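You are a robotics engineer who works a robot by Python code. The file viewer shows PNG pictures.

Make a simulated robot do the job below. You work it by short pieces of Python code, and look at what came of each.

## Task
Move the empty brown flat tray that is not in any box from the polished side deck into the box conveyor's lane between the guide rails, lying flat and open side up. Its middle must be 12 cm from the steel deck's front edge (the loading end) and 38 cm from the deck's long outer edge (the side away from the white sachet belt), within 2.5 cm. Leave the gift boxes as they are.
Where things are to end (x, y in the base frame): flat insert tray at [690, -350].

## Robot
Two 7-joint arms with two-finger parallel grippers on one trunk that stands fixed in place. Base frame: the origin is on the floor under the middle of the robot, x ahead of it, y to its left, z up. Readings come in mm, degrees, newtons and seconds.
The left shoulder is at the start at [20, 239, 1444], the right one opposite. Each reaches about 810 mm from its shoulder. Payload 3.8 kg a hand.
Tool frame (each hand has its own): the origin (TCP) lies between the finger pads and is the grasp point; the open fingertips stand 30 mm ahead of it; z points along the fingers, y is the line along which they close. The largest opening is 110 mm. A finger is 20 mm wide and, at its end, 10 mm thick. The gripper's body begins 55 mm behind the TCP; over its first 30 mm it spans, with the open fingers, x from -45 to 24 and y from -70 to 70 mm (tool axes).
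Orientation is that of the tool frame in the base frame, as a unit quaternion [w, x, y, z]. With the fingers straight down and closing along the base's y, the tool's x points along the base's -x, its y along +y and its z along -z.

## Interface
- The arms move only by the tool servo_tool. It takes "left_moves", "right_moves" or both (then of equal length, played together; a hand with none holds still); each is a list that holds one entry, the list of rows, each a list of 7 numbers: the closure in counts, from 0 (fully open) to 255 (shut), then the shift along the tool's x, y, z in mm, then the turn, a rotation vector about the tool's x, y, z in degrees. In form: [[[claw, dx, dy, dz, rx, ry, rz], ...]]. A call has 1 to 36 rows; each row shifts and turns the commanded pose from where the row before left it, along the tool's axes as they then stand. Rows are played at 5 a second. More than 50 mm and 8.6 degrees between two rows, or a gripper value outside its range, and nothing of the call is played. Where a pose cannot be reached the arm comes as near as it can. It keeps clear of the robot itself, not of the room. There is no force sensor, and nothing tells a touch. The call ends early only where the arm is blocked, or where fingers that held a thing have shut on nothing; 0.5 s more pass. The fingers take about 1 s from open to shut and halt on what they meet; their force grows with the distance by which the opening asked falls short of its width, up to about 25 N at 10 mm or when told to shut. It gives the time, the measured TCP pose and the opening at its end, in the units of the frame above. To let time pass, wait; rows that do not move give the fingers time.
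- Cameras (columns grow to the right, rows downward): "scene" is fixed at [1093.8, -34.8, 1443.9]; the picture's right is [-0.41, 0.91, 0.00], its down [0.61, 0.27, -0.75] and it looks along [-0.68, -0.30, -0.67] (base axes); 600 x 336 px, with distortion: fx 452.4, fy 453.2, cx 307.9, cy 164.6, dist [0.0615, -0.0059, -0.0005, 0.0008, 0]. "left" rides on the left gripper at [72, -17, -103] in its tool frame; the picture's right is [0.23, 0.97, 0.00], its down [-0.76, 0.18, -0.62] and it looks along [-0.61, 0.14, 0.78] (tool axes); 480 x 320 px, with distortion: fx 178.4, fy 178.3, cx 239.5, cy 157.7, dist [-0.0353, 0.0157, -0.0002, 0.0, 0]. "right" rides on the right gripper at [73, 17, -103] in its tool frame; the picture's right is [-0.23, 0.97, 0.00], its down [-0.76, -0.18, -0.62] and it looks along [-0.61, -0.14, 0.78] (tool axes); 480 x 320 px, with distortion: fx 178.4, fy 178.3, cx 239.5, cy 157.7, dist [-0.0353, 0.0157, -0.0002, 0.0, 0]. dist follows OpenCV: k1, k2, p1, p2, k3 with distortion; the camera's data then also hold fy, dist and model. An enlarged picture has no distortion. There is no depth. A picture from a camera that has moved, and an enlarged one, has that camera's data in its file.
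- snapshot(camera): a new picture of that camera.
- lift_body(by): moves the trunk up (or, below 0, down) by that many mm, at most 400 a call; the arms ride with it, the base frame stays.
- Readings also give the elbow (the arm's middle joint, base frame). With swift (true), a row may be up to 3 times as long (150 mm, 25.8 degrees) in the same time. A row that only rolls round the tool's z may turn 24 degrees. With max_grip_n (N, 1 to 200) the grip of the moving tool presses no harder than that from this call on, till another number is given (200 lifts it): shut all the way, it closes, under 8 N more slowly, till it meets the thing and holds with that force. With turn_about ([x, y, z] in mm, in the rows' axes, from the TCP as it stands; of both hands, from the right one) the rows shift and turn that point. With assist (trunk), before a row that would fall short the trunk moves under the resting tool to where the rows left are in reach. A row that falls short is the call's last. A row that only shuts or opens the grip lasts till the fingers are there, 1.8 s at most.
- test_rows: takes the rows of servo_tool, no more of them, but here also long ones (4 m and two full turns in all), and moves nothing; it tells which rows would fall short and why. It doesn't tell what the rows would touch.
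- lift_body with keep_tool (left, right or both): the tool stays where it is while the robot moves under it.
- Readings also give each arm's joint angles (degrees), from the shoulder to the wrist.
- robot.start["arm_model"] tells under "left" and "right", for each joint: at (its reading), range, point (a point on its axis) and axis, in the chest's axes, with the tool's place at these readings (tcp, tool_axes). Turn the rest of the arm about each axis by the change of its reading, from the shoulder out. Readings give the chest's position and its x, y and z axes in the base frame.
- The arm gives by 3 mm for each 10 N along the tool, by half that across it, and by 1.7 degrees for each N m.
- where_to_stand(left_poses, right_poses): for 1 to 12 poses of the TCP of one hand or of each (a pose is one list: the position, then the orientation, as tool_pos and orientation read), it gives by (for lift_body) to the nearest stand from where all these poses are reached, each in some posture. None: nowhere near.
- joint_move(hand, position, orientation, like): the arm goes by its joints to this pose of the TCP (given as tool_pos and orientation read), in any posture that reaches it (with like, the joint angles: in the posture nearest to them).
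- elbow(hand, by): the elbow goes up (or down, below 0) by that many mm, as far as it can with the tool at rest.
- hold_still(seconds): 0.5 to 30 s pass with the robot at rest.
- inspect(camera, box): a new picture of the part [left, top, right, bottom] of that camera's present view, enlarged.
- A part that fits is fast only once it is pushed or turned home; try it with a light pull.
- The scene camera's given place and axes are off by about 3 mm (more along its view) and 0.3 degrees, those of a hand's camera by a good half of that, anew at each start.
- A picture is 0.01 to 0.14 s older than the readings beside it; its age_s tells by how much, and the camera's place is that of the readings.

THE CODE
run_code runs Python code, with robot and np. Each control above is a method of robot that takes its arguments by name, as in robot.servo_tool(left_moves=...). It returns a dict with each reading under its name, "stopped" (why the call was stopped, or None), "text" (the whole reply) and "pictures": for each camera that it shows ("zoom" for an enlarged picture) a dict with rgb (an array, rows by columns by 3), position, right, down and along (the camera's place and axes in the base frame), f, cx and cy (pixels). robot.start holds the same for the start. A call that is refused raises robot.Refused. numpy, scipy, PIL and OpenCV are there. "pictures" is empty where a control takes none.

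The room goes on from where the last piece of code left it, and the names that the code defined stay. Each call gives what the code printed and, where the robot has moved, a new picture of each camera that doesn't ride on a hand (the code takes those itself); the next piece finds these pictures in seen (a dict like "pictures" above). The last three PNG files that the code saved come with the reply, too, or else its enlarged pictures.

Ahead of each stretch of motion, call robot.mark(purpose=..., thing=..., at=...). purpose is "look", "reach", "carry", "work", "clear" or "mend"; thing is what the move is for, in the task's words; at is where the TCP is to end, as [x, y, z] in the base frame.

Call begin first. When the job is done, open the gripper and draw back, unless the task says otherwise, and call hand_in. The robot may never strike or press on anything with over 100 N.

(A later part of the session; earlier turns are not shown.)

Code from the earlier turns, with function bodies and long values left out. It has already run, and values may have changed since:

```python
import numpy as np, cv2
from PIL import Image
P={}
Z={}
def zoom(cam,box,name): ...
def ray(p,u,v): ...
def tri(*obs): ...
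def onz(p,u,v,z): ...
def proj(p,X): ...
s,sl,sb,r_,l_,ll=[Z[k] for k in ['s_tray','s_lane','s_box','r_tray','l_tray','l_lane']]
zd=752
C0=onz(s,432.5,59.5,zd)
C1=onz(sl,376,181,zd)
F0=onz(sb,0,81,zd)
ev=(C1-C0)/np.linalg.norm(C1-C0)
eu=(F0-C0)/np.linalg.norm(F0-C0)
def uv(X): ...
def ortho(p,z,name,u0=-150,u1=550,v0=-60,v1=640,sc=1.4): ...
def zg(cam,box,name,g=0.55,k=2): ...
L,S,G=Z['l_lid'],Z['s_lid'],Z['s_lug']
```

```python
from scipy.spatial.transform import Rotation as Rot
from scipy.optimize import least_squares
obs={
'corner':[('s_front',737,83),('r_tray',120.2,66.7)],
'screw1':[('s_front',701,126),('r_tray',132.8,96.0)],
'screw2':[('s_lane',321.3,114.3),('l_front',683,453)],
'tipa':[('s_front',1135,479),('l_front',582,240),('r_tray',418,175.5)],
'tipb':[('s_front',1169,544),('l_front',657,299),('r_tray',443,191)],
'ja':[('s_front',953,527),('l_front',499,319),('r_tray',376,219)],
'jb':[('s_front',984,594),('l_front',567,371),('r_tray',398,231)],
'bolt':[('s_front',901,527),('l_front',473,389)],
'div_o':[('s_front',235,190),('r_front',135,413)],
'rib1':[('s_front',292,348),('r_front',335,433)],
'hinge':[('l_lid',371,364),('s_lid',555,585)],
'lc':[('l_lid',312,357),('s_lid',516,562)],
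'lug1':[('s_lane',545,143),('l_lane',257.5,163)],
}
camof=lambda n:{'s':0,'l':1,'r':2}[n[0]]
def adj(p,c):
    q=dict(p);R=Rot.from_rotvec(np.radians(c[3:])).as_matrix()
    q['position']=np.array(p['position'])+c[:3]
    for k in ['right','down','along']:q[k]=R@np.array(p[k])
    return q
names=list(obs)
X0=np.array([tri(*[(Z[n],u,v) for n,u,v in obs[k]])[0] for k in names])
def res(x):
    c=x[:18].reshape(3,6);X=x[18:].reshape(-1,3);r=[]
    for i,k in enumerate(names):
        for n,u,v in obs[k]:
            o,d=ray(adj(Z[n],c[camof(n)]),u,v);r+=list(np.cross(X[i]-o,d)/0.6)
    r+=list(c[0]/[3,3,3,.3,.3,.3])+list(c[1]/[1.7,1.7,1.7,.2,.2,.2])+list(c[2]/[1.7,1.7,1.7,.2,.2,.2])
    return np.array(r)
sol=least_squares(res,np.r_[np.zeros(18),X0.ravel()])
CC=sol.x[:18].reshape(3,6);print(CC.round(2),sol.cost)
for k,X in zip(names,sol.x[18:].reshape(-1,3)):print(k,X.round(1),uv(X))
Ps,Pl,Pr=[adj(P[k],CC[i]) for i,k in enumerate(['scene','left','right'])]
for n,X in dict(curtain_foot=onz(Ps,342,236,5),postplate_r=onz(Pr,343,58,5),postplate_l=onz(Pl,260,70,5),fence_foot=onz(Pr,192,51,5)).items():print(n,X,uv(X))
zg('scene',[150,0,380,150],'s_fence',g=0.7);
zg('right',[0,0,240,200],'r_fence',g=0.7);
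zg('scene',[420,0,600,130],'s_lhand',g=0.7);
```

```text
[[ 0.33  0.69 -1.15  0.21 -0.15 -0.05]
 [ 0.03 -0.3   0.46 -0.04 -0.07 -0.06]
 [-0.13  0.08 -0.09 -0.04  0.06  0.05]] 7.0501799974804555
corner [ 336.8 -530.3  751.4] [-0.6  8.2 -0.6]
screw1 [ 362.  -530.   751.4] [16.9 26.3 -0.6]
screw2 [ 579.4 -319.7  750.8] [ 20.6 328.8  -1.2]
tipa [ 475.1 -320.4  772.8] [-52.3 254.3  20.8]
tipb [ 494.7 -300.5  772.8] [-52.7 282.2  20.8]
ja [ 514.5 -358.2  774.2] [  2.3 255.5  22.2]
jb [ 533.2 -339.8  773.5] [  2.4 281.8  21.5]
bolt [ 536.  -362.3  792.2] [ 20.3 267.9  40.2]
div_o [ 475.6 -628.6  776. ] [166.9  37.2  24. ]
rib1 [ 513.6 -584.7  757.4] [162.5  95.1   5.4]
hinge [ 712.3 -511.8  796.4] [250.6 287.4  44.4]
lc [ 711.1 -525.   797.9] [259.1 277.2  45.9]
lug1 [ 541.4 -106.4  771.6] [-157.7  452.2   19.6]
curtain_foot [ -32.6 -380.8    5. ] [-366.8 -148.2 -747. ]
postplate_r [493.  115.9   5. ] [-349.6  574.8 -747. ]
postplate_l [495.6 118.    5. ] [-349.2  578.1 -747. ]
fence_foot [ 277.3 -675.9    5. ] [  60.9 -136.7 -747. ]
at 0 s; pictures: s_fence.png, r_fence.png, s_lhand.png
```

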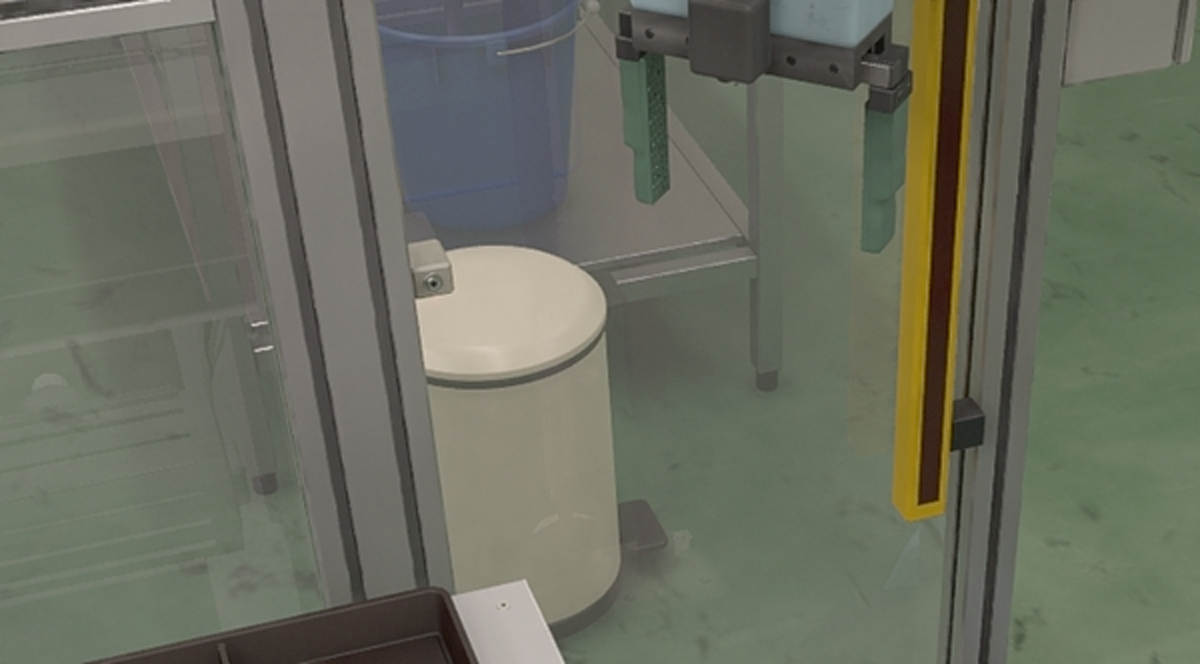

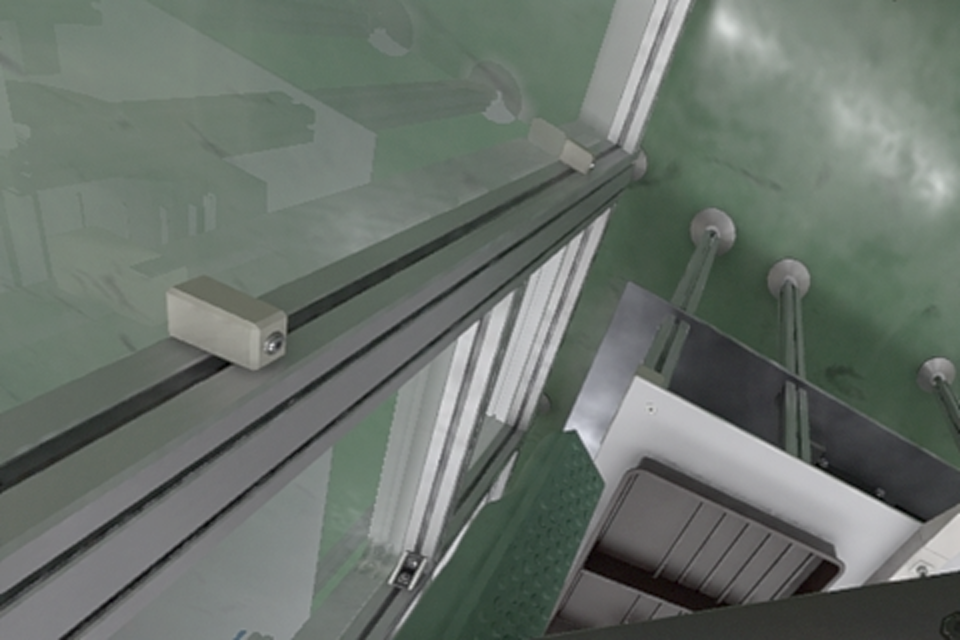

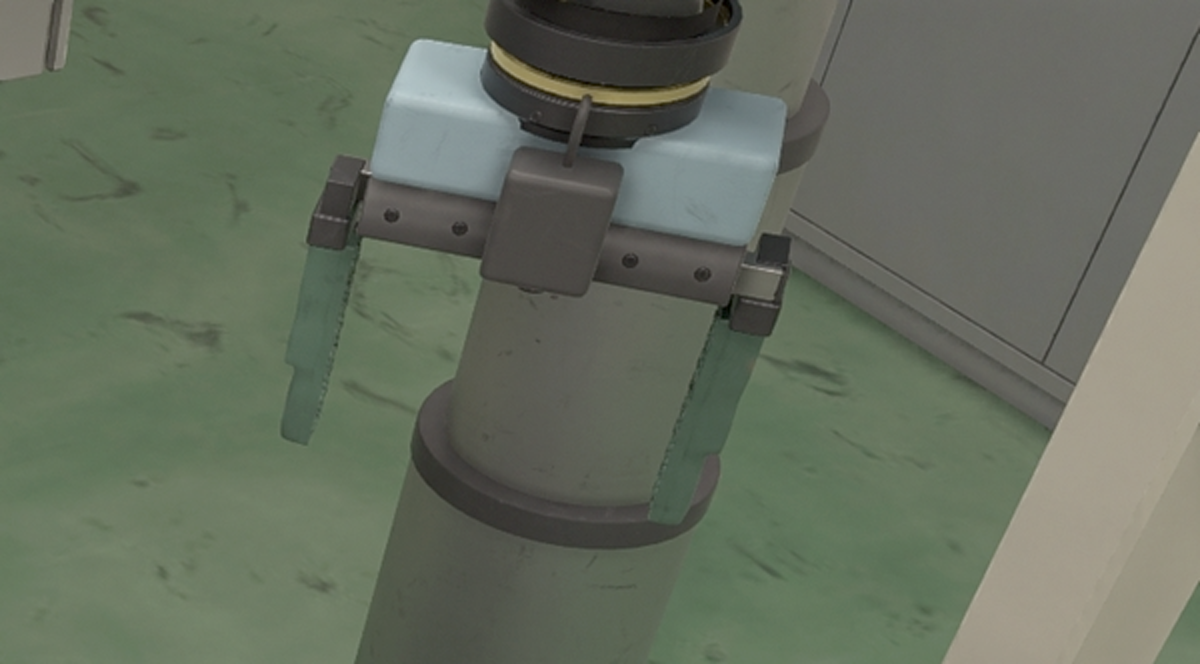

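```python
A={k:adj(v,CC[camof(k)]) for k,v in Z.items()}
zd=751
C0=onz(A['s_front'],737,83,zd);C1=onz(A['s_lane'],376,181,zd);F0=onz(A['s_box'],0,81,zd)
a1=np.degrees(np.arctan2(*(C1-C0)[1::-1]));a2=np.degrees(np.arctan2(*(F0-C0)[1::-1]));print(C0,a1,a2)
ang=np.radians((a1-90+a2)/2);eu=np.array([np.cos(ang),np.sin(ang),0]);ev=np.array([-np.sin(ang),np.cos(ang),0]);ez=np.array([0,0,1.])
W=lambda u,v,h:C0+u*eu+v*ev+h*ez
print('goal',W(120,380,0),uv([690,-350,zd]))
for h in [25,28,31,34]:
    z=zd+h;print('h',h)
    print(' outer rim  s',[uv(onz(A['s_front'],*p,z))[:2] for p in [(0,222),(570,95)]],'r',[uv(onz(A['r_front'],*p,z))[:2] for p in [(248,153),(90,447)]])
    print(' front rim  s',[uv(onz(A['s_front'],*p,z))[:2] for p in [(616,112),(751,442)]],'r',[uv(onz(A['r_front'],*p,z))[:2] for p in [(300,135),(840,382)]],'l',[uv(onz(A['l_front'],*p,z))[:2] for p in [(0,60),(290,276)]])
    print(' inner rim  s',[uv(onz(A['s_front'],*p,z))[:2] for p in [(20,652),(725,478)]],'r',[uv(onz(A['r_front'],*p,z))[:2] for p in [(856,420),(815,468)]],'l',[uv(onz(A['l_front'],*p,z))[:2] for p in [(304,315),(80,548)]])
    print(' back rim s',[uv(onz(A['s_lid'],*p,z))[:2] for p in [(393,90),(402,148)]])
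    print(' divider s',[uv(onz(A['s_front'],*p,z))[:2] for p in [(230,190),(240,188),(330,565),(343,562)]],'r',[uv(onz(A['r_front'],*p,z))[:2] for p in [(135,410),(440,527)]],'l',[uv(onz(A['l_front'],*p,z))[:2] for p in [(0,330),(163,430)]])
print('bottom: s',[uv(onz(A['s_front'],*p,zd))[:2] for p in [(735,520),(215,661)]],'r',[uv(onz(A['r_front'],*p,zd))[:2] for p in [(303,99),(830,345)]],'l',[uv(onz(A['l_front'],*p,zd))[:2] for p in [(343,266),(30,0)]])
print('rail1 inner bottom',uv(onz(A['s_lane'],78,144,zd)),uv(onz(A['s_lane'],327,76,zd)))
G=A['s_lug']
print('rail2 outer bottom',uv(onz(G,1199,416,zd)),uv(onz(G,470,661,zd)))
for h in [15,20,25]:print('rail2 top in/out',h,uv(onz(G,1199,327,zd+h)),uv(onz(G,1199,350,zd+h)),uv(onz(G,272,632,zd+h)))
print('lug',[uv(onz(G,*p,772)) for p in [(270,362),(362,332),(378,395),(283,428)]])
print('box', uv(onz(G,215,515,796)),uv(onz(G,268,595,zd)))
```

```text
[ 336.4 -530.7  751. ] 44.863256155781926 -45.10883065203271
goal [ 690.34657186 -347.61033816  751.        ] [121.4 378.1   0. ]
h 25
 outer rim  s [array([238. ,  19.2]), array([58.8, 19.1])] r [array([61.8, 22.3]), array([188.3,  23. ])]
 front rim  s [array([47., 33.]), array([ 47.6, 196.3])] r [array([49.6, 31.4]), array([ 47.6, 196.9])] l [array([ 50. , 115.7]), array([ 50.2, 198.9])]
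 inner rim  s [array([253.3, 205.5]), array([ 58.5, 207.9])] r [array([ 57.6, 209.8]), array([ 80.9, 211.3])] l [array([ 62.4, 208.9]), array([265.7, 209.2])]
 back rim s [array([277.5,  33.1]), array([277.2,  62.7])]
 divider s [array([169.1,  28.7]), array([166. ,  28.9]), array([169.5, 202.5]), array([165.9, 202.7])] r [array([166.2,  29.1]), array([165.2, 127.4])] l [array([166.6, 151.3]), array([165. , 202.5])]
h 28
 outer rim  s [array([237.8,  23.2]), array([59.3, 23. ])] r [array([59.4, 22.1]), array([184.7,  22.8])]
 front rim  s [array([47.6, 36.9]), array([ 48.2, 199.4])] r [array([47.3, 31.1]), array([ 45.3, 195. ])] l [array([ 46.5, 117.3]), array([ 46.7, 199.8])]
 inner rim  s [array([252.9, 208.5]), array([ 59. , 211.1])] r [array([ 55.3, 207.8]), array([ 78.3, 209.3])] l [array([ 58.7, 209.6]), array([260.4, 209.9])]
 back rim s [array([277. ,  36.9]), array([276.8,  66.4])]
 divider s [array([169.2,  32.6]), array([166.1,  32.7]), array([169.5, 205.6]), array([165.9, 205.8])] r [array([162.8,  28.8]), array([161.9, 126.1])] l [array([162.2, 152.5]), array([160.4, 203.4])]
h 31
 outer rim  s [array([237.5,  27.1]), array([59.9, 26.9])] r [array([57.1, 21.9]), array([181.2,  22.5])]
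 front rim  s [array([48.2, 40.6]), array([ 48.9, 202.5])] r [array([45. , 30.8]), array([ 43. , 193.1])] l [array([ 43. , 118.7]), array([ 43.1, 200.6])]
 inner rim  s [array([252.6, 211.6]), array([ 59.5, 214.1])] r [array([ 52.9, 205.8]), array([ 75.7, 207.3])] l [array([ 55.1, 210.4]), array([255.1, 210.7])]
 back rim s [array([276.6,  40.8]), array([276.4,  70.1])]
 divider s [array([169.3,  36.5]), array([166.2,  36.6]), array([169.5, 208.7]), array([166. , 208.8])] r [array([159.5,  28.6]), array([158.5, 124.9])] l [array([157.7, 153.7]), array([156. , 204.1])]
h 34
 outer rim  s [array([237.2,  30.9]), array([60.4, 30.7])] r [array([54.7, 21.6]), array([177.6,  22.3])]
 front rim  s [array([48.8, 44.5]), array([ 49.4, 205.7])] r [array([42.8, 30.4]), array([ 40.8, 191.2])] l [array([ 39.5, 120.3]), array([ 39.6, 201.5])]
 inner rim  s [array([252.3, 214.7]), array([ 60.1, 217.1])] r [array([ 50.7, 203.8]), array([ 73.2, 205.3])] l [array([ 51.5, 211.2]), array([249.7, 211.4])]
 back rim s [array([276.2,  44.6]), array([275.9,  73.8])]
 divider s [array([169.3,  40.4]), array([166.3,  40.4]), array([169.7, 211.8]), array([166.1, 211.9])] r [array([156.1,  28.3]), array([155.1, 123.7])] l [array([153.2, 155. ]), array([151.5, 204.9])]
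bottom: s [array([ 55.6, 200.4]), array([205.5, 202.6])] r [array([57.1, 30. ]), array([ 55.3, 200.8])] l [array([ 57.7, 200.9]), array([ 48.1, 101.4])]
rail1 inner bottom [250.1 274.    0. ] [  0.4 275.1   0. ]
rail2 outer bottom [112.9 485.4   0. ] [224.3 485.3   0. ]
rail2 top in/out 15 [110.1 479.8  15. ] [111.2 483.5  15. ] [249.4 479.5  15. ]
rail2 top in/out 20 [110.6 482.8  20. ] [111.7 486.5  20. ] [248.9 482.5  20. ]
rail2 top in/out 25 [111.2 485.8  25. ] [112.3 489.5  25. ] [248.3 485.5  25. ]
lug [array([242.4, 439.6,  21. ]), array([228.7, 439.5,  21. ]), array([228.2, 450.8,  21. ]), array([242.3, 451.2,  21. ])]
box [251.1 477.   45. ] [250.5 464.3   0. ]
at 0 s; pictures: none, as the robot has not moved
```

```python
print('ribs',[uv(onz(A['s_front'],*p,zd+7))[:2] for p in [(292,348),(302,390),(315,435),(325,480),(338,527)]])
print('ribs r',[uv(onz(A['r_front'],*p,zd+7))[:2] for p in [(335,433),(394,457),(452,478),(509,503)]])
for a,b in zip([(292,348),(302,390),(315,435),(325,480)],[(335,433),(394,457),(452,478),(509,503)]):
    X,e=tri((A['s_front'],*a),(A['r_front'],*b));print(uv(X),e)
M=robot.start['arm_model']['right']
def fk(q,chest):
    R=np.eye(3);t=np.zeros(3);pts=[];ax=[]
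    for i in range(7):
        p=np.array(M['point'][i]);a=np.array(M['axis'][i]);a=a/np.linalg.norm(a)
        pts.append(R@p+t+chest);ax.append(R@a)
        Ri=Rot.from_rotvec(a*np.radians(q[i]-M['at'][i])).as_matrix()
        t=t+R@(p-Ri@p);R=R@Ri
    return R@np.array(M['tcp'])+t+chest,R@np.array(M['tool_axes']).T,np.array(pts),np.array(ax)
def ik(q,X,Rd,chest):
    q=np.array(q,float);rg=np.array(M['range'])
    for _ in range(200):
        x,R,pts,ax=fk(q,chest)
        e=np.r_[(X-x)/300,Rot.from_matrix(Rd@R.T).as_rotvec()]
        if np.linalg.norm(e)<1e-4:break
        J=np.r_[np.cross(ax,x-pts).T/300,ax.T]
        q=np.clip(q+np.degrees(J.T@np.linalg.solve(J@J.T+1e-3*np.eye(6),e))*.5,rg[:,0],rg[:,1])
    return q,np.linalg.norm(X-x),pts
ch0=np.array(robot.start['chest position'])
for e in [2,10,20,30,40,50]:
    q=np.array(M['at']);q[3]=e;_,_,pts,_=fk(q,ch0);print(e,np.linalg.norm(pts[5]-pts[1]).round(1),end='; ')
def Rtool(th):
    t=np.radians(th);z=np.sin(t)*ev-np.cos(t)*ez;y=-eu;return np.stack([np.cross(y,z),y,z],1)
def quat(R):x,y,z,w=Rot.from_matrix(R).as_quat();return [w,x,y,z]
def Rq(q):return Rot.from_quat([q[1],q[2],q[3],q[0]]).as_matrix()
print()
for th in [0,25,30,35,40,45]:
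  for vc in [115,96]:
    R=Rtool(th);g=W(167.5,vc,7)-30*R[:,2]-10*R[:,0];pl=g-51*eu+262*ev
    poses=[list(map(float,list(x)+quat(R))) for x in [g,g+60*ez,pl+60*ez,pl]]
    print(th,vc,uv(g),robot.where_to_stand(right_poses=poses)['text'])
```

```text
ribs [array([163.3,  88.3]), array([163.7, 108.2]), array([163.6, 129.1]), array([164.2, 149.1]), array([164.2, 169.7])]
ribs r [array([162.8,  87.3]), array([162.9, 107.5]), array([161.9, 127.4]), array([162.7, 148.4])]
[163.3  87.5   6.4] [0.1, 0.1]
[163.6 107.6   6.4] [0.1, 0.1]
[163.4 127.8   5.7] [0.2, 0.2]
[163.9 148.6   6.2] [0.4, 0.4]
2 620.9; 10 622.8; 20 620.8; 30 614.2; 40 602.9; 50 587.0; 
0 115 [167.5 125.   37. ] by: None
0 96 [167.5 106.   37. ] by: None
25 115 [167.5 111.4  38.4] by: None
25 96 [167.5  92.4  38.4] by: None
30 115 [167.5 108.7  38. ] by: None
30 96 [167.5  89.7  38. ] by: None
35 115 [167.5 106.   37.3] by: None
35 96 [167.5  87.   37.3] by: None
40 115 [167.5 103.4  36.4] by: None
40 96 [167.5  84.4  36.4] by: None
45 115 [167.5 100.9  35.3] by: None
45 96 [167.5  81.9  35.3] by: None
at 0 s; pictures: scene
```

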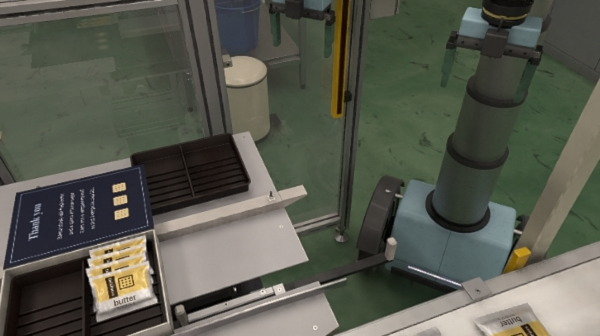

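```python
def wts(*ps):
    r=robot.where_to_stand(right_poses=[list(map(float,list(x)+quat(R))) for x,R in ps]);return r['text']
print('shoulder',uv(ch0+M['point'][1]))
for th in [0,20,30,40,50]:
  for vc in [115,70,50]:
    R=Rtool(th);g=W(167.5,vc,7)-30*R[:,2]-10*R[:,0];pl=g-51*eu+262*ev
    sh=ch0+M['point'][1]
    print(th,vc,'pick',np.linalg.norm((g-190*R[:,2]-sh)[:2]).round(),wts((g,R)),'| place',np.linalg.norm((pl-190*R[:,2]-sh)[:2]).round(),wts((pl,R)))
R=Rtool(0)
for u in [50,80,100,120,140,150,160]:print(u,np.linalg.norm((W(u,116,0)-sh)[:2]).round(),wts((W(u,116,40),R)))
for v in [280,300,320,340,360,378]:print(v,np.linalg.norm((W(0,v,0)-sh)[:2]).round(),wts((W(0,v,40),R)))
```

```text
shoulder [-429.5  -17.7  692.8]
0 115 pick 614.0 by: None | place 680.0 by: None
0 70 pick 605.0 by: None | place 654.0 by: None
0 50 pick 602.0 by: None | place 643.0 by: None
20 115 pick 601.0 by: None | place 637.0 by: None
20 70 pick 597.0 by: None | place 615.0 by: None
20 50 pick 597.0 by: None | place 606.0 by: None
30 115 pick 598.0 by: None | place 620.0 by: None
30 70 pick 597.0 by: None | place 600.0 by: None
30 50 pick 598.0 by: None | place 592.0 by: None
40 115 pick 597.0 by: None | place 605.0 by: None
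40 70 pick 599.0 by: None | place 587.0 by: -500.0
40 50 pick 601.0 by: None | place 580.0 by: -500.0
50 115 pick 598.0 by: None | place 593.0 by: None
50 70 pick 602.0 by: None | place 577.0 by: -500.0
50 50 pick 604.0 by: None | place 571.0 by: -500.0
50 498.0 by: -400.0
80 527.0 by: -400.0
100 546.0 by: -400.0
120 566.0 by: -400.0
140 585.0 by: -400.0
150 595.0 by: None
160 604.0 by: None
280 523.0 by: -400.0
300 534.0 by: -400.0
320 546.0 by: -400.0
340 559.0 by: -400.0
360 572.0 by: -400.0
378 584.0 by: -400.0
at 0 s; pictures: scene
```

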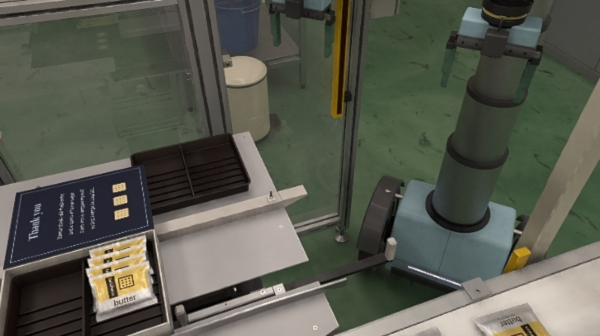

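```python
def rows_from(poses,X0,R0):
    rows=[];X,R=np.array(X0,float),R0
    for (Xn,Rn,c) in poses:
        d=R.T@(Xn-X);rv=np.degrees(Rot.from_matrix(R.T@Rn).as_rotvec())
        rows.append([float(c)]+[float(a) for a in d]+[float(a) for a in rv]);X,R=Xn,Rn
    return rows
Xs=np.array(robot.start['right_tool_pos']);Rs=Rq(robot.start['right_orientation'])
for D in [585,592,598,604,610,616,622,640]:
    R=Rtool(0);w=sh+D*(eu*np.cos(.3)-ez*np.sin(.3));X=w+190*R[:,2]
    r=robot.test_rows(right_moves=[rows_from([(X,R,0)],Xs,Rs)]);print(D,r['text'])
print(r.keys())
```

```text
585 every row is in reach
592 every row is in reach
598 every row is in reach
604 every row is in reach
610 every row is in reach
616 every row is in reach
622 every row is in reach
640 right hand would fall short: row 1 (row 1: the arm is stretched; short by 21.0 mm and 3.0 degrees; the last pose is in reach with the trunk moved by -100.0 mm; with assist the robot looks for a place from which the rows are in reach)
dict_keys(['stopped', 'text', 'right hand would fall short', 'pictures'])
at 0 s; pictures: scene
```

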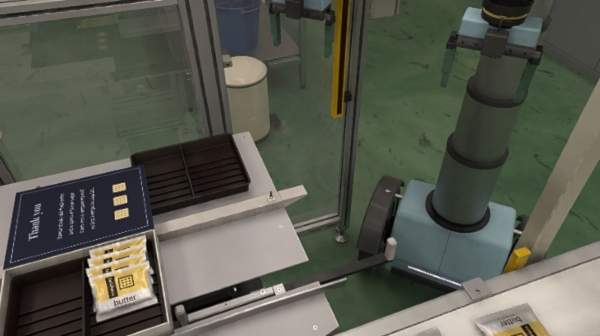

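```python
A={k:adj(v,CC[camof(k)]) for k,v in Z.items()}
X,e=tri((A['s_fence'],432,283),(A['r_fence'],273,343));print('fence clamp',uv(X),e)
TH=40;Rg=Rtool(TH)
Xg=W(167.5,116,6.5)-30*Rg[:,2]-10*Rg[:,0];print('grasp',Xg,uv(Xg))
def sm(t):t=np.clip(t,0,1);return t*t*(3-2*t)
def slerp(Ra,Rb,t):return Ra@Rot.from_rotvec(Rot.from_matrix(Ra.T@Rb).as_rotvec()*t).as_matrix()
def bez(P_,t):
    P_=[np.array(p,float) for p in P_]
    while len(P_)>1:P_=[a+(b-a)*t for a,b in zip(P_[:-1],P_[1:])]
    return P_[0]
print(uv(Xs))
Xa=W(112,108,275)
N=14
path=[(bez([Xs,W(-30,105,255),Xa],sm(i/N)),slerp(Rs,Rg,sm(i/N)),round(150*sm(i/N))) for i in range(1,N+1)]
q=np.array(M['at']);ch=ch0.copy()
for X,R,c in path:
    q,err,pts=ik(q,X,R,ch);print(uv(X),q.round(),round(err,1),'elbow',uv(pts[3]),'wrist',uv(pts[5]),np.linalg.norm(pts[5]-pts[1]).round())
ch=ch-180*ez;X=Xa-180*ez
for k in range(9):
    ch=ch-30*ez;q,err,pts=ik(q,X,Rg,ch);print('trunk',ch[2].round(),q.round(),round(err,1),'elbow',uv(pts[3]))
for X in [Xg+35*ez,Xg,Xg-51*eu+60*ez,Xg-51*eu+130*ev+60*ez,Xg-51*eu+262*ev+60*ez,Xg-51*eu+262*ev]:
    q,err,pts=ik(q,X,Rg,ch);print(uv(X),q.round(),round(err,1),'elbow',uv(pts[3]),'wrist',uv(pts[5]),np.linalg.norm(pts[5]-pts[1]).round())
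rows=rows_from(path,Xs,Rs);print(np.round(rows,1));print(robot.test_rows(right_moves=[rows])['text'])
# where the idle left arm goes as the trunk sinks
im=cv2.resize(P['scene']['rgb'],None,fx=2,fy=2,interpolation=cv2.INTER_CUBIC)
im2=cv2.resize(P['left']['rgb'],None,fx=2,fy=2,interpolation=cv2.INTER_CUBIC)
im3=cv2.resize(P['right']['rgb'],None,fx=2,fy=2,interpolation=cv2.INTER_CUBIC)
pts=np.array([[356,-105,1003],[356,35,1003],[401,-35,1090],[356,-35,1223],[307,251,1297]])-450*ez
for I,p in [(im,Ps),(im2,Pl),(im3,Pr)]:
    for j,a in enumerate(proj(p,pts)):
        if abs(a).max()<2000:cv2.circle(I,tuple((a*2).astype(int)),5,(255,0,0),2);cv2.putText(I,str(j),tuple((a*2+5).astype(int)),0,.6,(255,255,0),1)
Image.fromarray(im2).save('lchk.png');Image.fromarray(im3).save('rchk.png')
```

```text
fence clamp [   6.3 -139.8  112.8] [0.1, 0.1]
grasp [ 528.54984465 -575.74671962  786.90920939] [167.5 104.4  35.9]
[-129.7   36.6  241.3]
[-126.8   38.5  241.7] [  -7.    7.   27.  110.   11. -106.  -24.] 0.0 elbow [-402.   -66.9  374. ] wrist [-127.5   36.7  431.7] 403.0
[-118.5   43.9  242.8] [  -7.    8.   27.  109.   12. -105.  -25.] 0.0 elbow [-396.   -65.8  374.4] wrist [-121.3   36.9  432.7] 407.0
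[-105.6   51.8  244.6] [  -5.    9.   28.  108.   14. -104.  -28.] 0.0 elbow [-386.3  -64.3  375.3] wrist [-111.    36.7  433.9] 414.0
[-88.5  61.1 247. ] [  -3.   10.   28.  105.   18. -102.  -31.] 0.0 elbow [-373.4  -62.4  377.1] wrist [-96.9  35.6 435.1] 424.0
[-68.   70.9 249.8] [ -1.  12.  28. 102.  21. -99. -36.] 0.0 elbow [-357.4  -60.4  380.1] wrist [-78.9  33.2 435.7] 438.0
[-44.7  80.3 253.1] [  2.  14.  29.  97.  26. -96. -41.] 0.0 elbow [-338.7  -58.2  384.7] wrist [-57.3  29.2 435.6] 455.0
[-19.4  88.6 256.6] [  5.  17.  29.  92.  30. -94. -47.] 0.0 elbow [-317.7  -55.6  391.3] wrist [-32.7  23.8 434.7] 475.0
[  6.8  95.5 260.2] [  9.  19.  30.  85.  35. -91. -54.] 0.0 elbow [-294.9  -52.4  400.4] wrist [ -5.9  17.3 432.9] 498.0
[ 32.8 100.7 263.9] [ 13.  22.  30.  77.  39. -89. -62.] 0.0 elbow [-270.8  -48.4  412.3] wrist [ 21.9  10.1 430.5] 523.0
[ 57.4 104.2 267.3] [ 17.  25.  29.  68.  43. -87. -70.] 0.0 elbow [-246.4  -43.7  427. ] wrist [ 49.    2.9 427.8] 547.0
[ 79.1 106.4 270.4] [ 23.  27.  29.  58.  46. -85. -77.] 0.0 elbow [-222.8  -38.5  444.5] wrist [ 73.6  -3.8 425.1] 570.0
[ 96.4 107.5 272.8] [ 28.  30.  28.  49.  47. -84. -85.] 0.0 elbow [-201.6  -33.3  463.3] wrist [ 93.6  -9.2 422.8] 589.0
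[107.9 107.9 274.4] [ 32.  32.  27.  41.  48. -83. -90.] 0.0 elbow [-185.6  -29.2  480.2] wrist [107.1 -12.8 421.1] 601.0
[112. 108. 275.] [ 34.  32.  27.  38.  49. -82. -92.] 0.0 elbow [-179.1  -27.5  487.8] wrist [112.  -14.1 420.6] 606.0
trunk 1234.0 [ 32.  32.  28.  46.  49. -87. -87.] 0.0 elbow [-184.9  -32.3  271.2]
trunk 1204.0 [ 31.  32.  28.  53.  49. -91. -82.] 0.0 elbow [-186.3  -35.4  239.8]
trunk 1174.0 [ 31.  33.  28.  58.  49. -95. -79.] 0.0 elbow [-184.7  -37.3  211.7]
trunk 1144.0 [ 32.  34.  28.  62.  50. -99. -75.] 0.0 elbow [-181.1  -38.   186.2]
trunk 1114.0 [  34.   34.   28.   65.   50. -102.  -72.] 0.0 elbow [-175.7  -37.9  162.7]
trunk 1084.0 [  36.   35.   28.   67.   51. -106.  -69.] 0.0 elbow [-169.1  -37.   141.3]
trunk 1054.0 [  38.   36.   27.   69.   51. -109.  -67.] 0.0 elbow [-161.6  -35.3  121.8]
trunk 1024.0 [  41.   37.   27.   70.   51. -112.  -64.] 0.0 elbow [-153.5  -33.1  104.2]
trunk 994.0 [  45.   38.   25.   70.   51. -114.  -62.] 0.0 elbow [-145.1  -30.4   88.6]
[167.5 104.4  70.9] [  58.   42.   17.   44.   47. -104.  -75.] 0.0 elbow [-122.   -26.   141.8] wrist [167.5 -17.8 216.5] 598.0
[167.5 104.4  35.9] [  54.   42.   18.   42.   47. -100.  -78.] 0.0 elbow [-126.7  -27.2  128.6] wrist [167.5 -17.8 181.5] 600.0
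[116.5 104.4  95.9] [  46.   40.   25.   68.   52. -114.  -63.] 0.0 elbow [-142.7  -34.    93.3] wrist [116.5 -17.8 241.4] 546.0
[116.5 234.4  95.9] [  55.   29.   13.   62.   45. -105.  -57.] 0.0 elbow [-140.9   39.6  107.7] wrist [116.5 112.2 241.5] 561.0
[116.5 366.4  95.9] [ 71.  19.   4.  38.  38. -89. -57.] 0.0 elbow [-143.8  115.9  169.5] wrist [116.5 244.2 241.5] 606.0
[116.5 366.4  35.9] [ 66.  19.   5.  35.  38. -83. -61.] 0.0 elbow [-149.6  112.7  145.4] wrist [116.5 244.2 181.5] 609.0
[[ 2.00e+00 -3.50e+00 -7.00e-01 -4.00e-01 -2.00e-01 -6.00e-01 -6.00e-01]
 [ 8.00e+00 -9.60e+00 -2.10e+00 -1.10e+00 -6.00e-01 -1.50e+00 -1.80e+00]
 [ 1.80e+01 -1.46e+01 -4.20e+00 -1.30e+00 -1.00e+00 -2.40e+00 -2.70e+00]
 [ 3.00e+01 -1.82e+01 -7.10e+00 -1.10e+00 -1.30e+00 -3.00e+00 -3.40e+00]
 [ 4.40e+01 -2.03e+01 -1.07e+01 -6.00e-01 -1.50e+00 -3.50e+00 -4.00e+00]
 [ 5.90e+01 -2.07e+01 -1.46e+01  0.00e+00 -1.60e+00 -3.90e+00 -4.40e+00]
 [ 7.50e+01 -1.96e+01 -1.83e+01  5.00e-01 -1.70e+00 -4.00e+00 -4.60e+00]
 [ 9.10e+01 -1.71e+01 -2.13e+01  7.00e-01 -1.70e+00 -4.00e+00 -4.60e+00]
 [ 1.06e+02 -1.38e+01 -2.29e+01  6.00e-01 -1.60e+00 -3.90e+00 -4.40e+00]
 [ 1.20e+02 -1.01e+01 -2.29e+01  1.00e-01 -1.50e+00 -3.50e+00 -4.00e+00]
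 [ 1.32e+02 -6.70e+00 -2.10e+01 -5.00e-01 -1.30e+00 -3.00e+00 -3.40e+00]
 [ 1.42e+02 -3.80e+00 -1.71e+01 -9.00e-01 -1.00e+00 -2.40e+00 -2.70e+00]
 [ 1.48e+02 -1.80e+00 -1.14e+01 -8.00e-01 -6.00e-01 -1.50e+00 -1.80e+00]
 [ 1.50e+02 -5.00e-01 -4.10e+00 -4.00e-01 -2.00e-01 -6.00e-01 -6.00e-01]]
every row is in reach
at 0 s; pictures: scene, lchk.png, rchk.png
```

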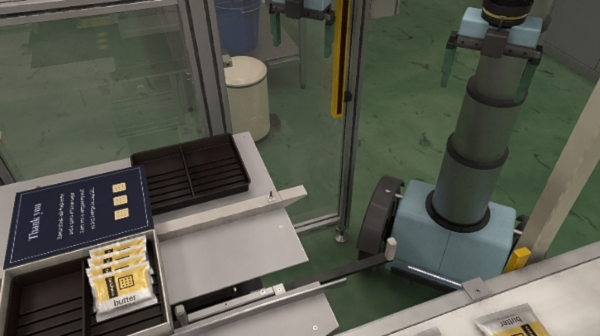

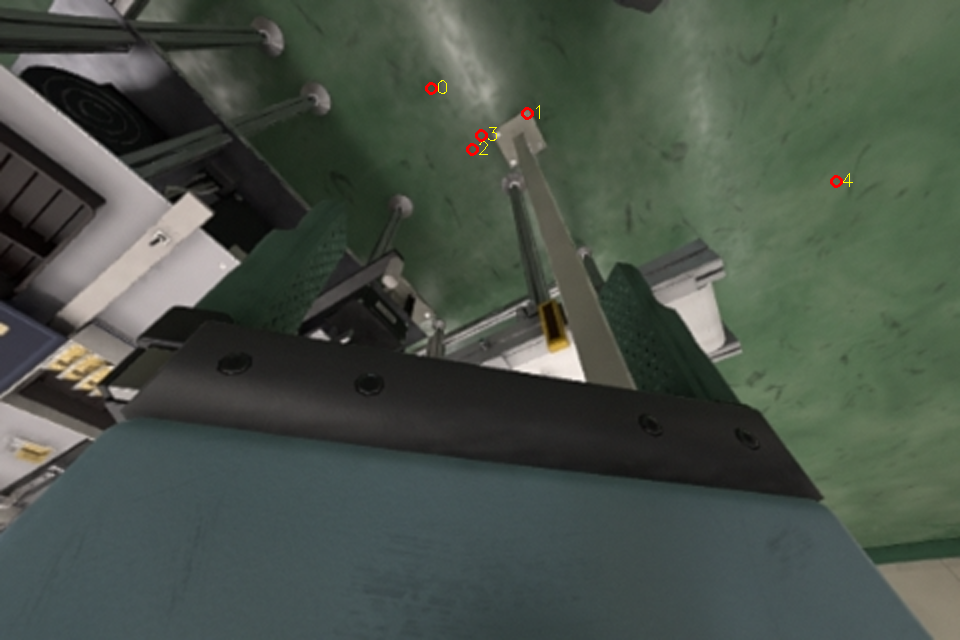

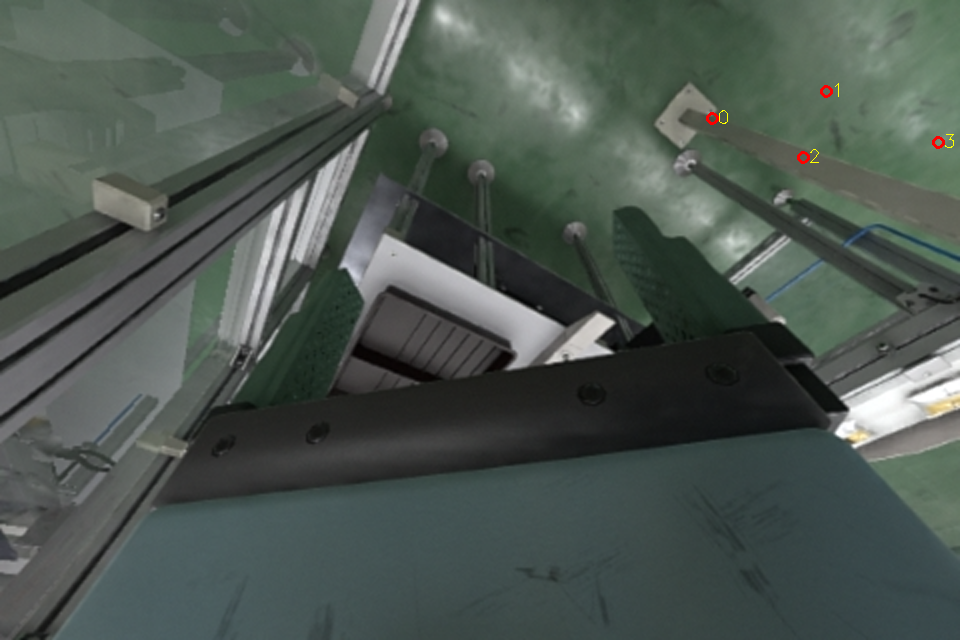

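```python
THING='empty brown flat tray'
def show(r):
    global st
    st=r
    X=np.array(r['right_tool_pos']);R=Rq(r['right_orientation'])
    print('t',r['t'],'stopped',r['stopped'],'tcp',X,uv(X),'rot err',np.degrees(Rot.from_matrix(Rg.T@R).as_rotvec()).round(1),'w',r['right_gripper_width'])
    print('  q',r['right_joint angles'],'elbow',uv(r['right_elbow']),'chest',r['chest position'],'left',r['left_tool_pos'])
    return X,R
Xa=W(125,105,305)
N=12
path=[(bez([Xs,W(-30,108,265),Xa],sm(i/N)),slerp(Rs,Rg,sm(i/N)),round(150*sm(i/N))) for i in range(1,N+1)]
rows=rows_from(path,Xs,Rs);t=robot.test_rows(right_moves=[rows])['text'];print(t)
if t.startswith('every'):
    robot.mark(purpose='reach',thing=THING,at=Xa.round(1).tolist())
    X,R=show(robot.servo_tool(right_moves=[rows]))
    p=robot.snapshot(camera='right')['pictures']['right'];P['r1']=p
    Image.fromarray(cv2.resize(p['rgb'],None,fx=2,fy=2,interpolation=cv2.INTER_CUBIC)).save('r1.png')
```

```text
every row is in reach
t 2.9 stopped None tcp [ 501.5 -545.2 1057.8] [126.8 106.8 306.8] rot err [-0.   0.  -0.2] w 46.9
  q [36.8, 34.2, 26.0, 38.1, 48.3, -85.0, -90.0] elbow [-170.1  -29.1  498.9] chest [0.8, -0.1, 1443.4] left [356.4, -34.7, 1032.7]
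at 3 s; pictures: scene, r1.png
```

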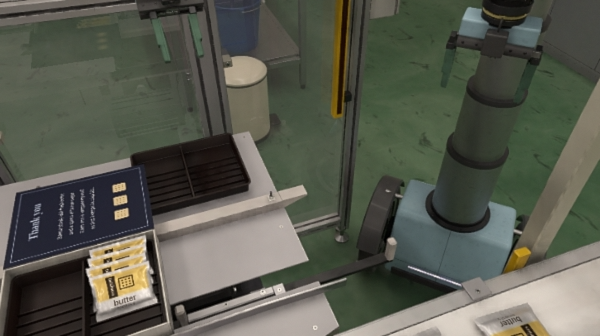

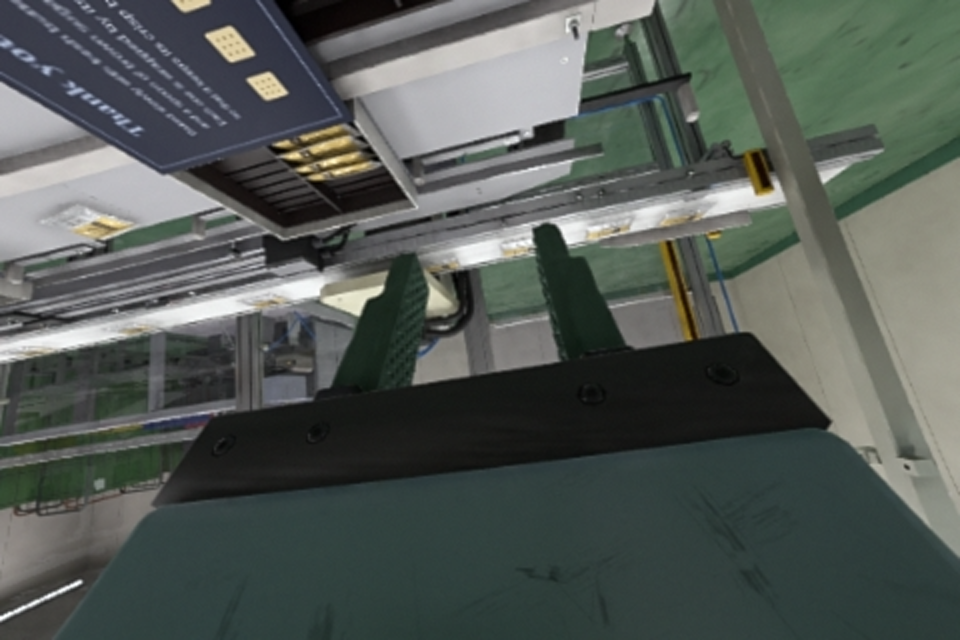

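```python
robot.mark(purpose='reach',thing=THING,at=(X-215*ez).round(1).tolist())
X,R=show(robot.lift_body(by=-215))
if st['stopped'] is None:
    X,R=show(robot.lift_body(by=-210,keep_tool='right'))
p=robot.snapshot(camera='right')['pictures']['right'];P['r2']=p
Image.fromarray(cv2.resize(((p['rgb']/255.)**.6*255).astype(np.uint8),None,fx=2,fy=2,interpolation=cv2.INTER_CUBIC)).save('r2.png')
zg('scene',[90,40,330,230],'s_pre');
```

```text
t 6.2 stopped None tcp [ 501.  -544.7  844.1] [126.1 106.8  93.1] rot err [0.1 0.2 0. ] w 46.9
  q [37.0, 34.3, 25.9, 38.0, 48.2, -85.0, -90.0] elbow [-171.8  -30.   290.2] chest [0.2, -0.9, 1228.8] left [355.6, -36.7, 819.2]
t 9.7 stopped None tcp [ 500.8 -544.9  844.4] [126.1 106.5  93.4] rot err [ 0.2 -0.  -0.1] w 46.9
  q [45.0, 38.3, 25.4, 64.2, 49.4, -110.4, -67.1] elbow [-146.2  -29.9  116.4] chest [-0.9, -0.3, 1020.4] left [354.7, -35.3, 609.2]
at 10 s; pictures: scene, r2.png, s_pre.png
```

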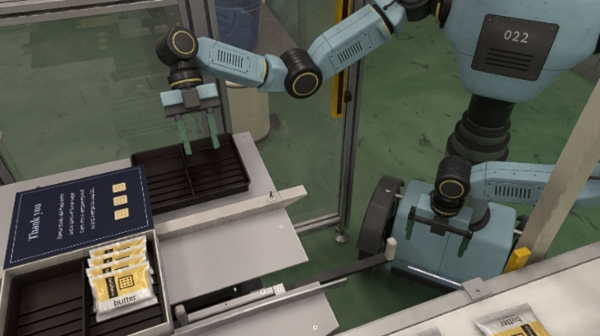

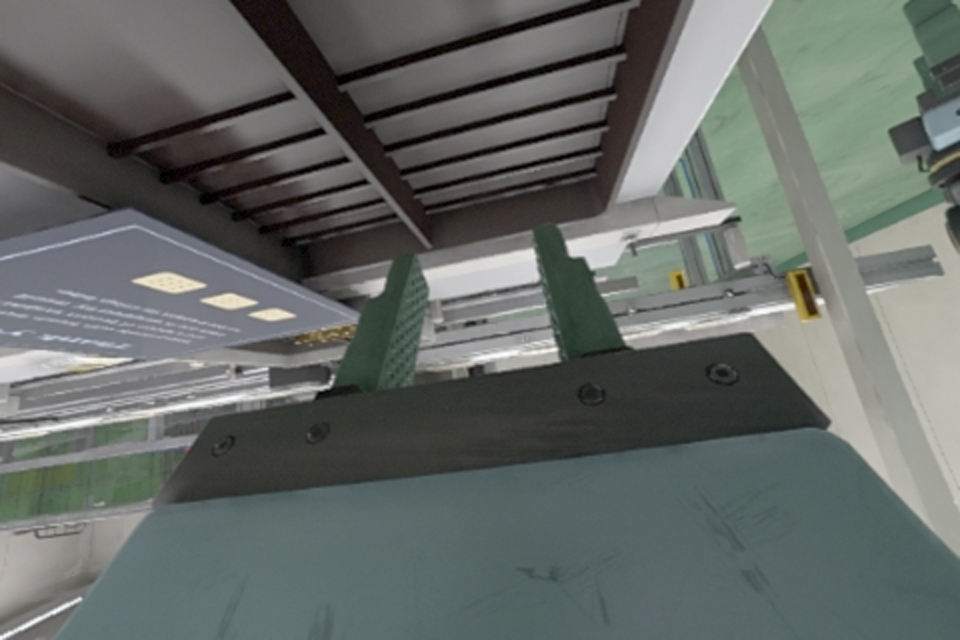

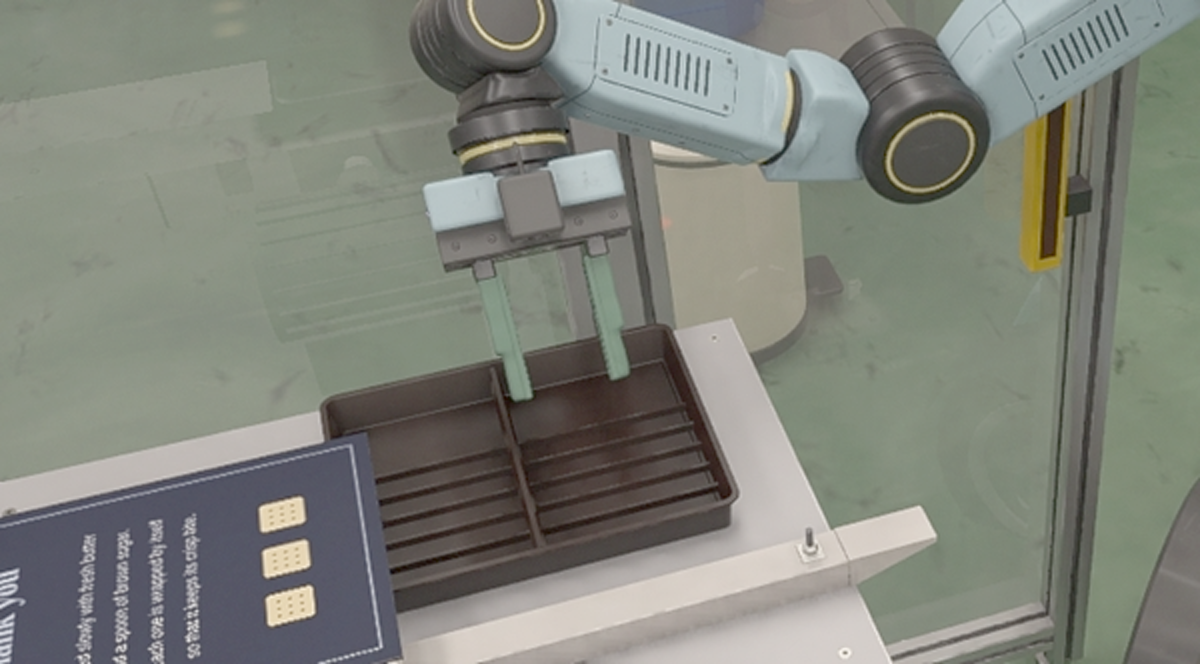

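```python
h2=lambda u,v:((u+.5)/2-.5,(v+.5)/2-.5)
A={k:adj(v,CC[camof(k)]) for k,v in Z.items()}
r2=P['r2'];r1=P['r1']
for n,o in dict(rib1=((r2,*h2(339,79)),(A['s_front'],292,348)),rib2=((r2,*h2(366,120)),(A['s_front'],302,390)),rib3=((r2,*h2(387,150)),(A['s_front'],315,435)),
   div_in=((r2,*h2(429,247)),(A['s_front'],336,564)),lidcorner=((r2,*h2(131,209)),(A['s_lid'],486,132)),bolt=((r2,*h2(635,253)),(A['s_front'],901,527)),
   rail2tip=((r1,*h2(603,153)),(A['s_lane'],452,218)),deckcorner=((r1,*h2(578,116)),(A['s_lane'],376,181)),boxc=((r1,*h2(418,208)),(A['s_lug'],215,518))).items():
    Xp,e=tri(*o);print(n,uv(Xp),e)
for px in [(232,0),(330,128),(427,246)]:print('div top',uv(onz(r2,*h2(*px),zd+25)))
im=Z['s_pre']['rgb'].copy()
for sy in [-1,1]:
  for sx in [-10,10]:
    for t in [23.45,33.45]:
        a=proj(A['s_pre'],X+R@np.array([sx,sy*t,30]))[0];cv2.circle(im,tuple(a.round().astype(int)),2,(255,0,0),-1)
Image.fromarray(cv2.resize(im[230:440,430:700],None,fx=3,fy=3,interpolation=cv2.INTER_CUBIC)).save('tipchk.png')
DU,DV=-51.5,262.5
full=[(Xg,Rg,150),(Xg-35*eu+3*ez,Rg,255),(Xg+DU*eu+15*ev+45*ez,Rg,255),(Xg+DU*eu+50*ev+60*ez,Rg,255),(Xg+DU*eu+230*ev+58*ez,Rg,255),(Xg+DU*eu+DV*ev+30*ez,Rg,255),(Xg+DU*eu+DV*ev,Rg,255)]
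print(robot.test_rows(right_moves=[rows_from(full,X,R)])['text'])
q=st['right_joint angles'];ch=np.array(st['chest position'])
for Xq,_,_ in full:
    q,err,pts=ik(q,Xq,Rg,ch);print(uv(Xq),q.round(),round(err,1),'elbow',uv(pts[3]),np.linalg.norm(pts[5]-pts[1]).round())
zg('right',[170,90,320,190],'r_tips');
```

```text
rib1 [163.2  85.    4.2] [0.1, 0.1]
rib2 [163.5 105.9   4.9] [0.2, 0.2]
rib3 [163.3 126.9   4.8] [0.3, 0.3]
div_in [168.1 202.4  24.7] [0.2, 0.2]
lidcorner [250.5  81.5  39. ] [0.1, 0.1]
bolt [ 21.7 258.4  39.2] [0.6, 0.6]
rail2tip [-42.8 486.2  17.3] [0.0, 0.0]
deckcorner [-1.200e+00  4.146e+02  2.000e-01] [1.3, 1.3]
boxc [250.6 477.1  44. ] [0.7, 0.7]
div top [165.9  40.4  25. ]
div top [167.8  84.5  25. ]
div top [168.9 199.6  25. ]
every row is in reach
[167.5 104.4  35.9] [ 53.  41.  20.  39.  46. -98. -81.] 0.0 elbow [-129.8  -25.6  149.7] 604.0
[132.5 104.4  38.9] [  41.   38.   26.   59.   49. -104.  -73.] 0.0 elbow [-154.2  -34.7  101.4] 569.0
[116.  119.4  80.9] [  42.   36.   25.   68.   50. -109.  -65.] 0.0 elbow [-154.3  -26.4  100.7] 548.0
[116.  154.4  95.9] [  46.   34.   22.   67.   48. -109.  -62.] 0.0 elbow [-149.5   -5.4  109.2] 550.0
[116.  334.4  93.9] [ 63.  21.   8.  46.  38. -92. -59.] 0.0 elbow [-148.5   97.   160.8] 594.0
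[116.  366.9  65.9] [ 67.  18.   7.  35.  37. -84. -62.] 0.0 elbow [-150.9  114.6  175.9] 610.0
[116.  366.9  35.9] [ 66.  18.   7.  31.  37. -80. -65.] 0.0 elbow [-152.6  113.9  169.9] 613.0
at 10 s; pictures: scene, tipchk.png, r_tips.png
```

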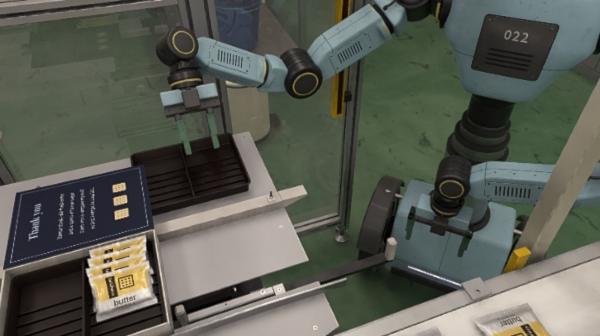

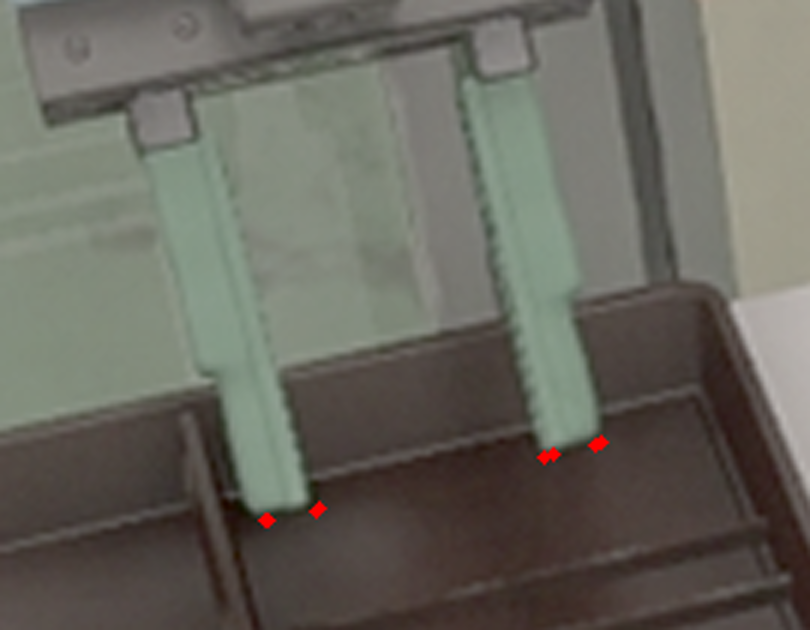

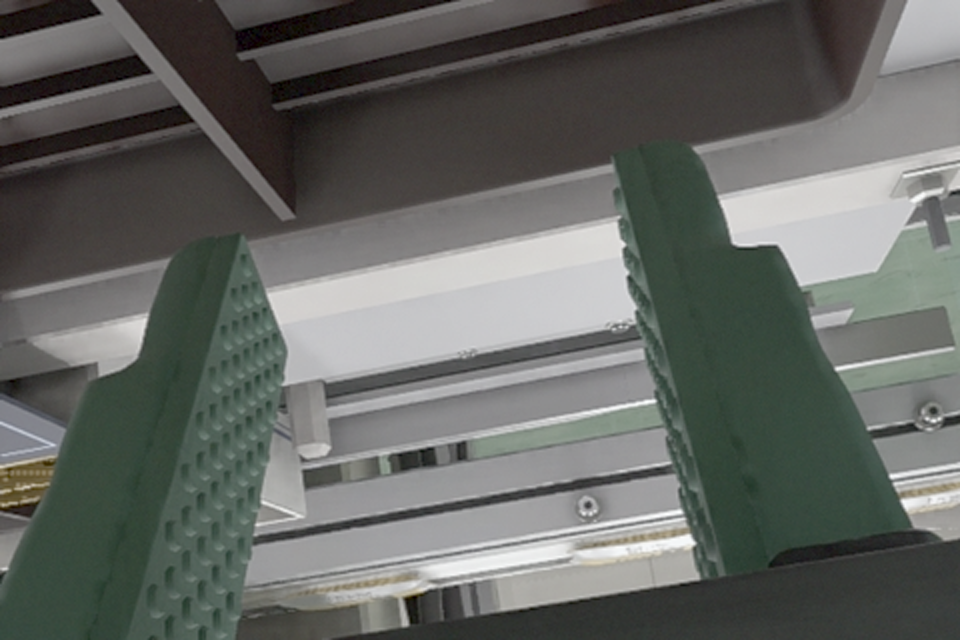

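```python
Xg=W(167.8,115,6.5)-30*Rg[:,2]-10*Rg[:,0]
N=7
path=[(bez([X,Xg+48*ez,Xg],sm(i/N)),Rg,150) for i in range(1,N+1)]
robot.mark(purpose='reach',thing=THING,at=Xg.round(1).tolist())
X,R=show(robot.servo_tool(right_moves=[rows_from(path,X,Rg)]))
def snapr(n):
    p=robot.snapshot(camera='right')['pictures']['right'];P[n]=p
    Image.fromarray(cv2.resize(((p['rgb']/255.)**.6*255).astype(np.uint8),None,fx=2,fy=2,interpolation=cv2.INTER_CUBIC)).save(n+'.png')
print(uv(Xg));snapr('r3');zg('scene',[110,100,290,230],'s_g');
```

```text
t 11.5 stopped None tcp [ 527.7 -576.2  786.7] [167.2 103.5  35.7] rot err [ 0.  -0.1 -0.2] w 46.9
  q [52.2, 42.0, 16.6, 39.7, 50.1, -97.0, -79.7] elbow [-130.   -32.7  144.8] chest [-0.0, -0.2, 1018.7] left [355.8, -35.6, 608.2]
[167.8 103.4  35.9]
at 12 s; pictures: scene, r3.png, s_g.png
```

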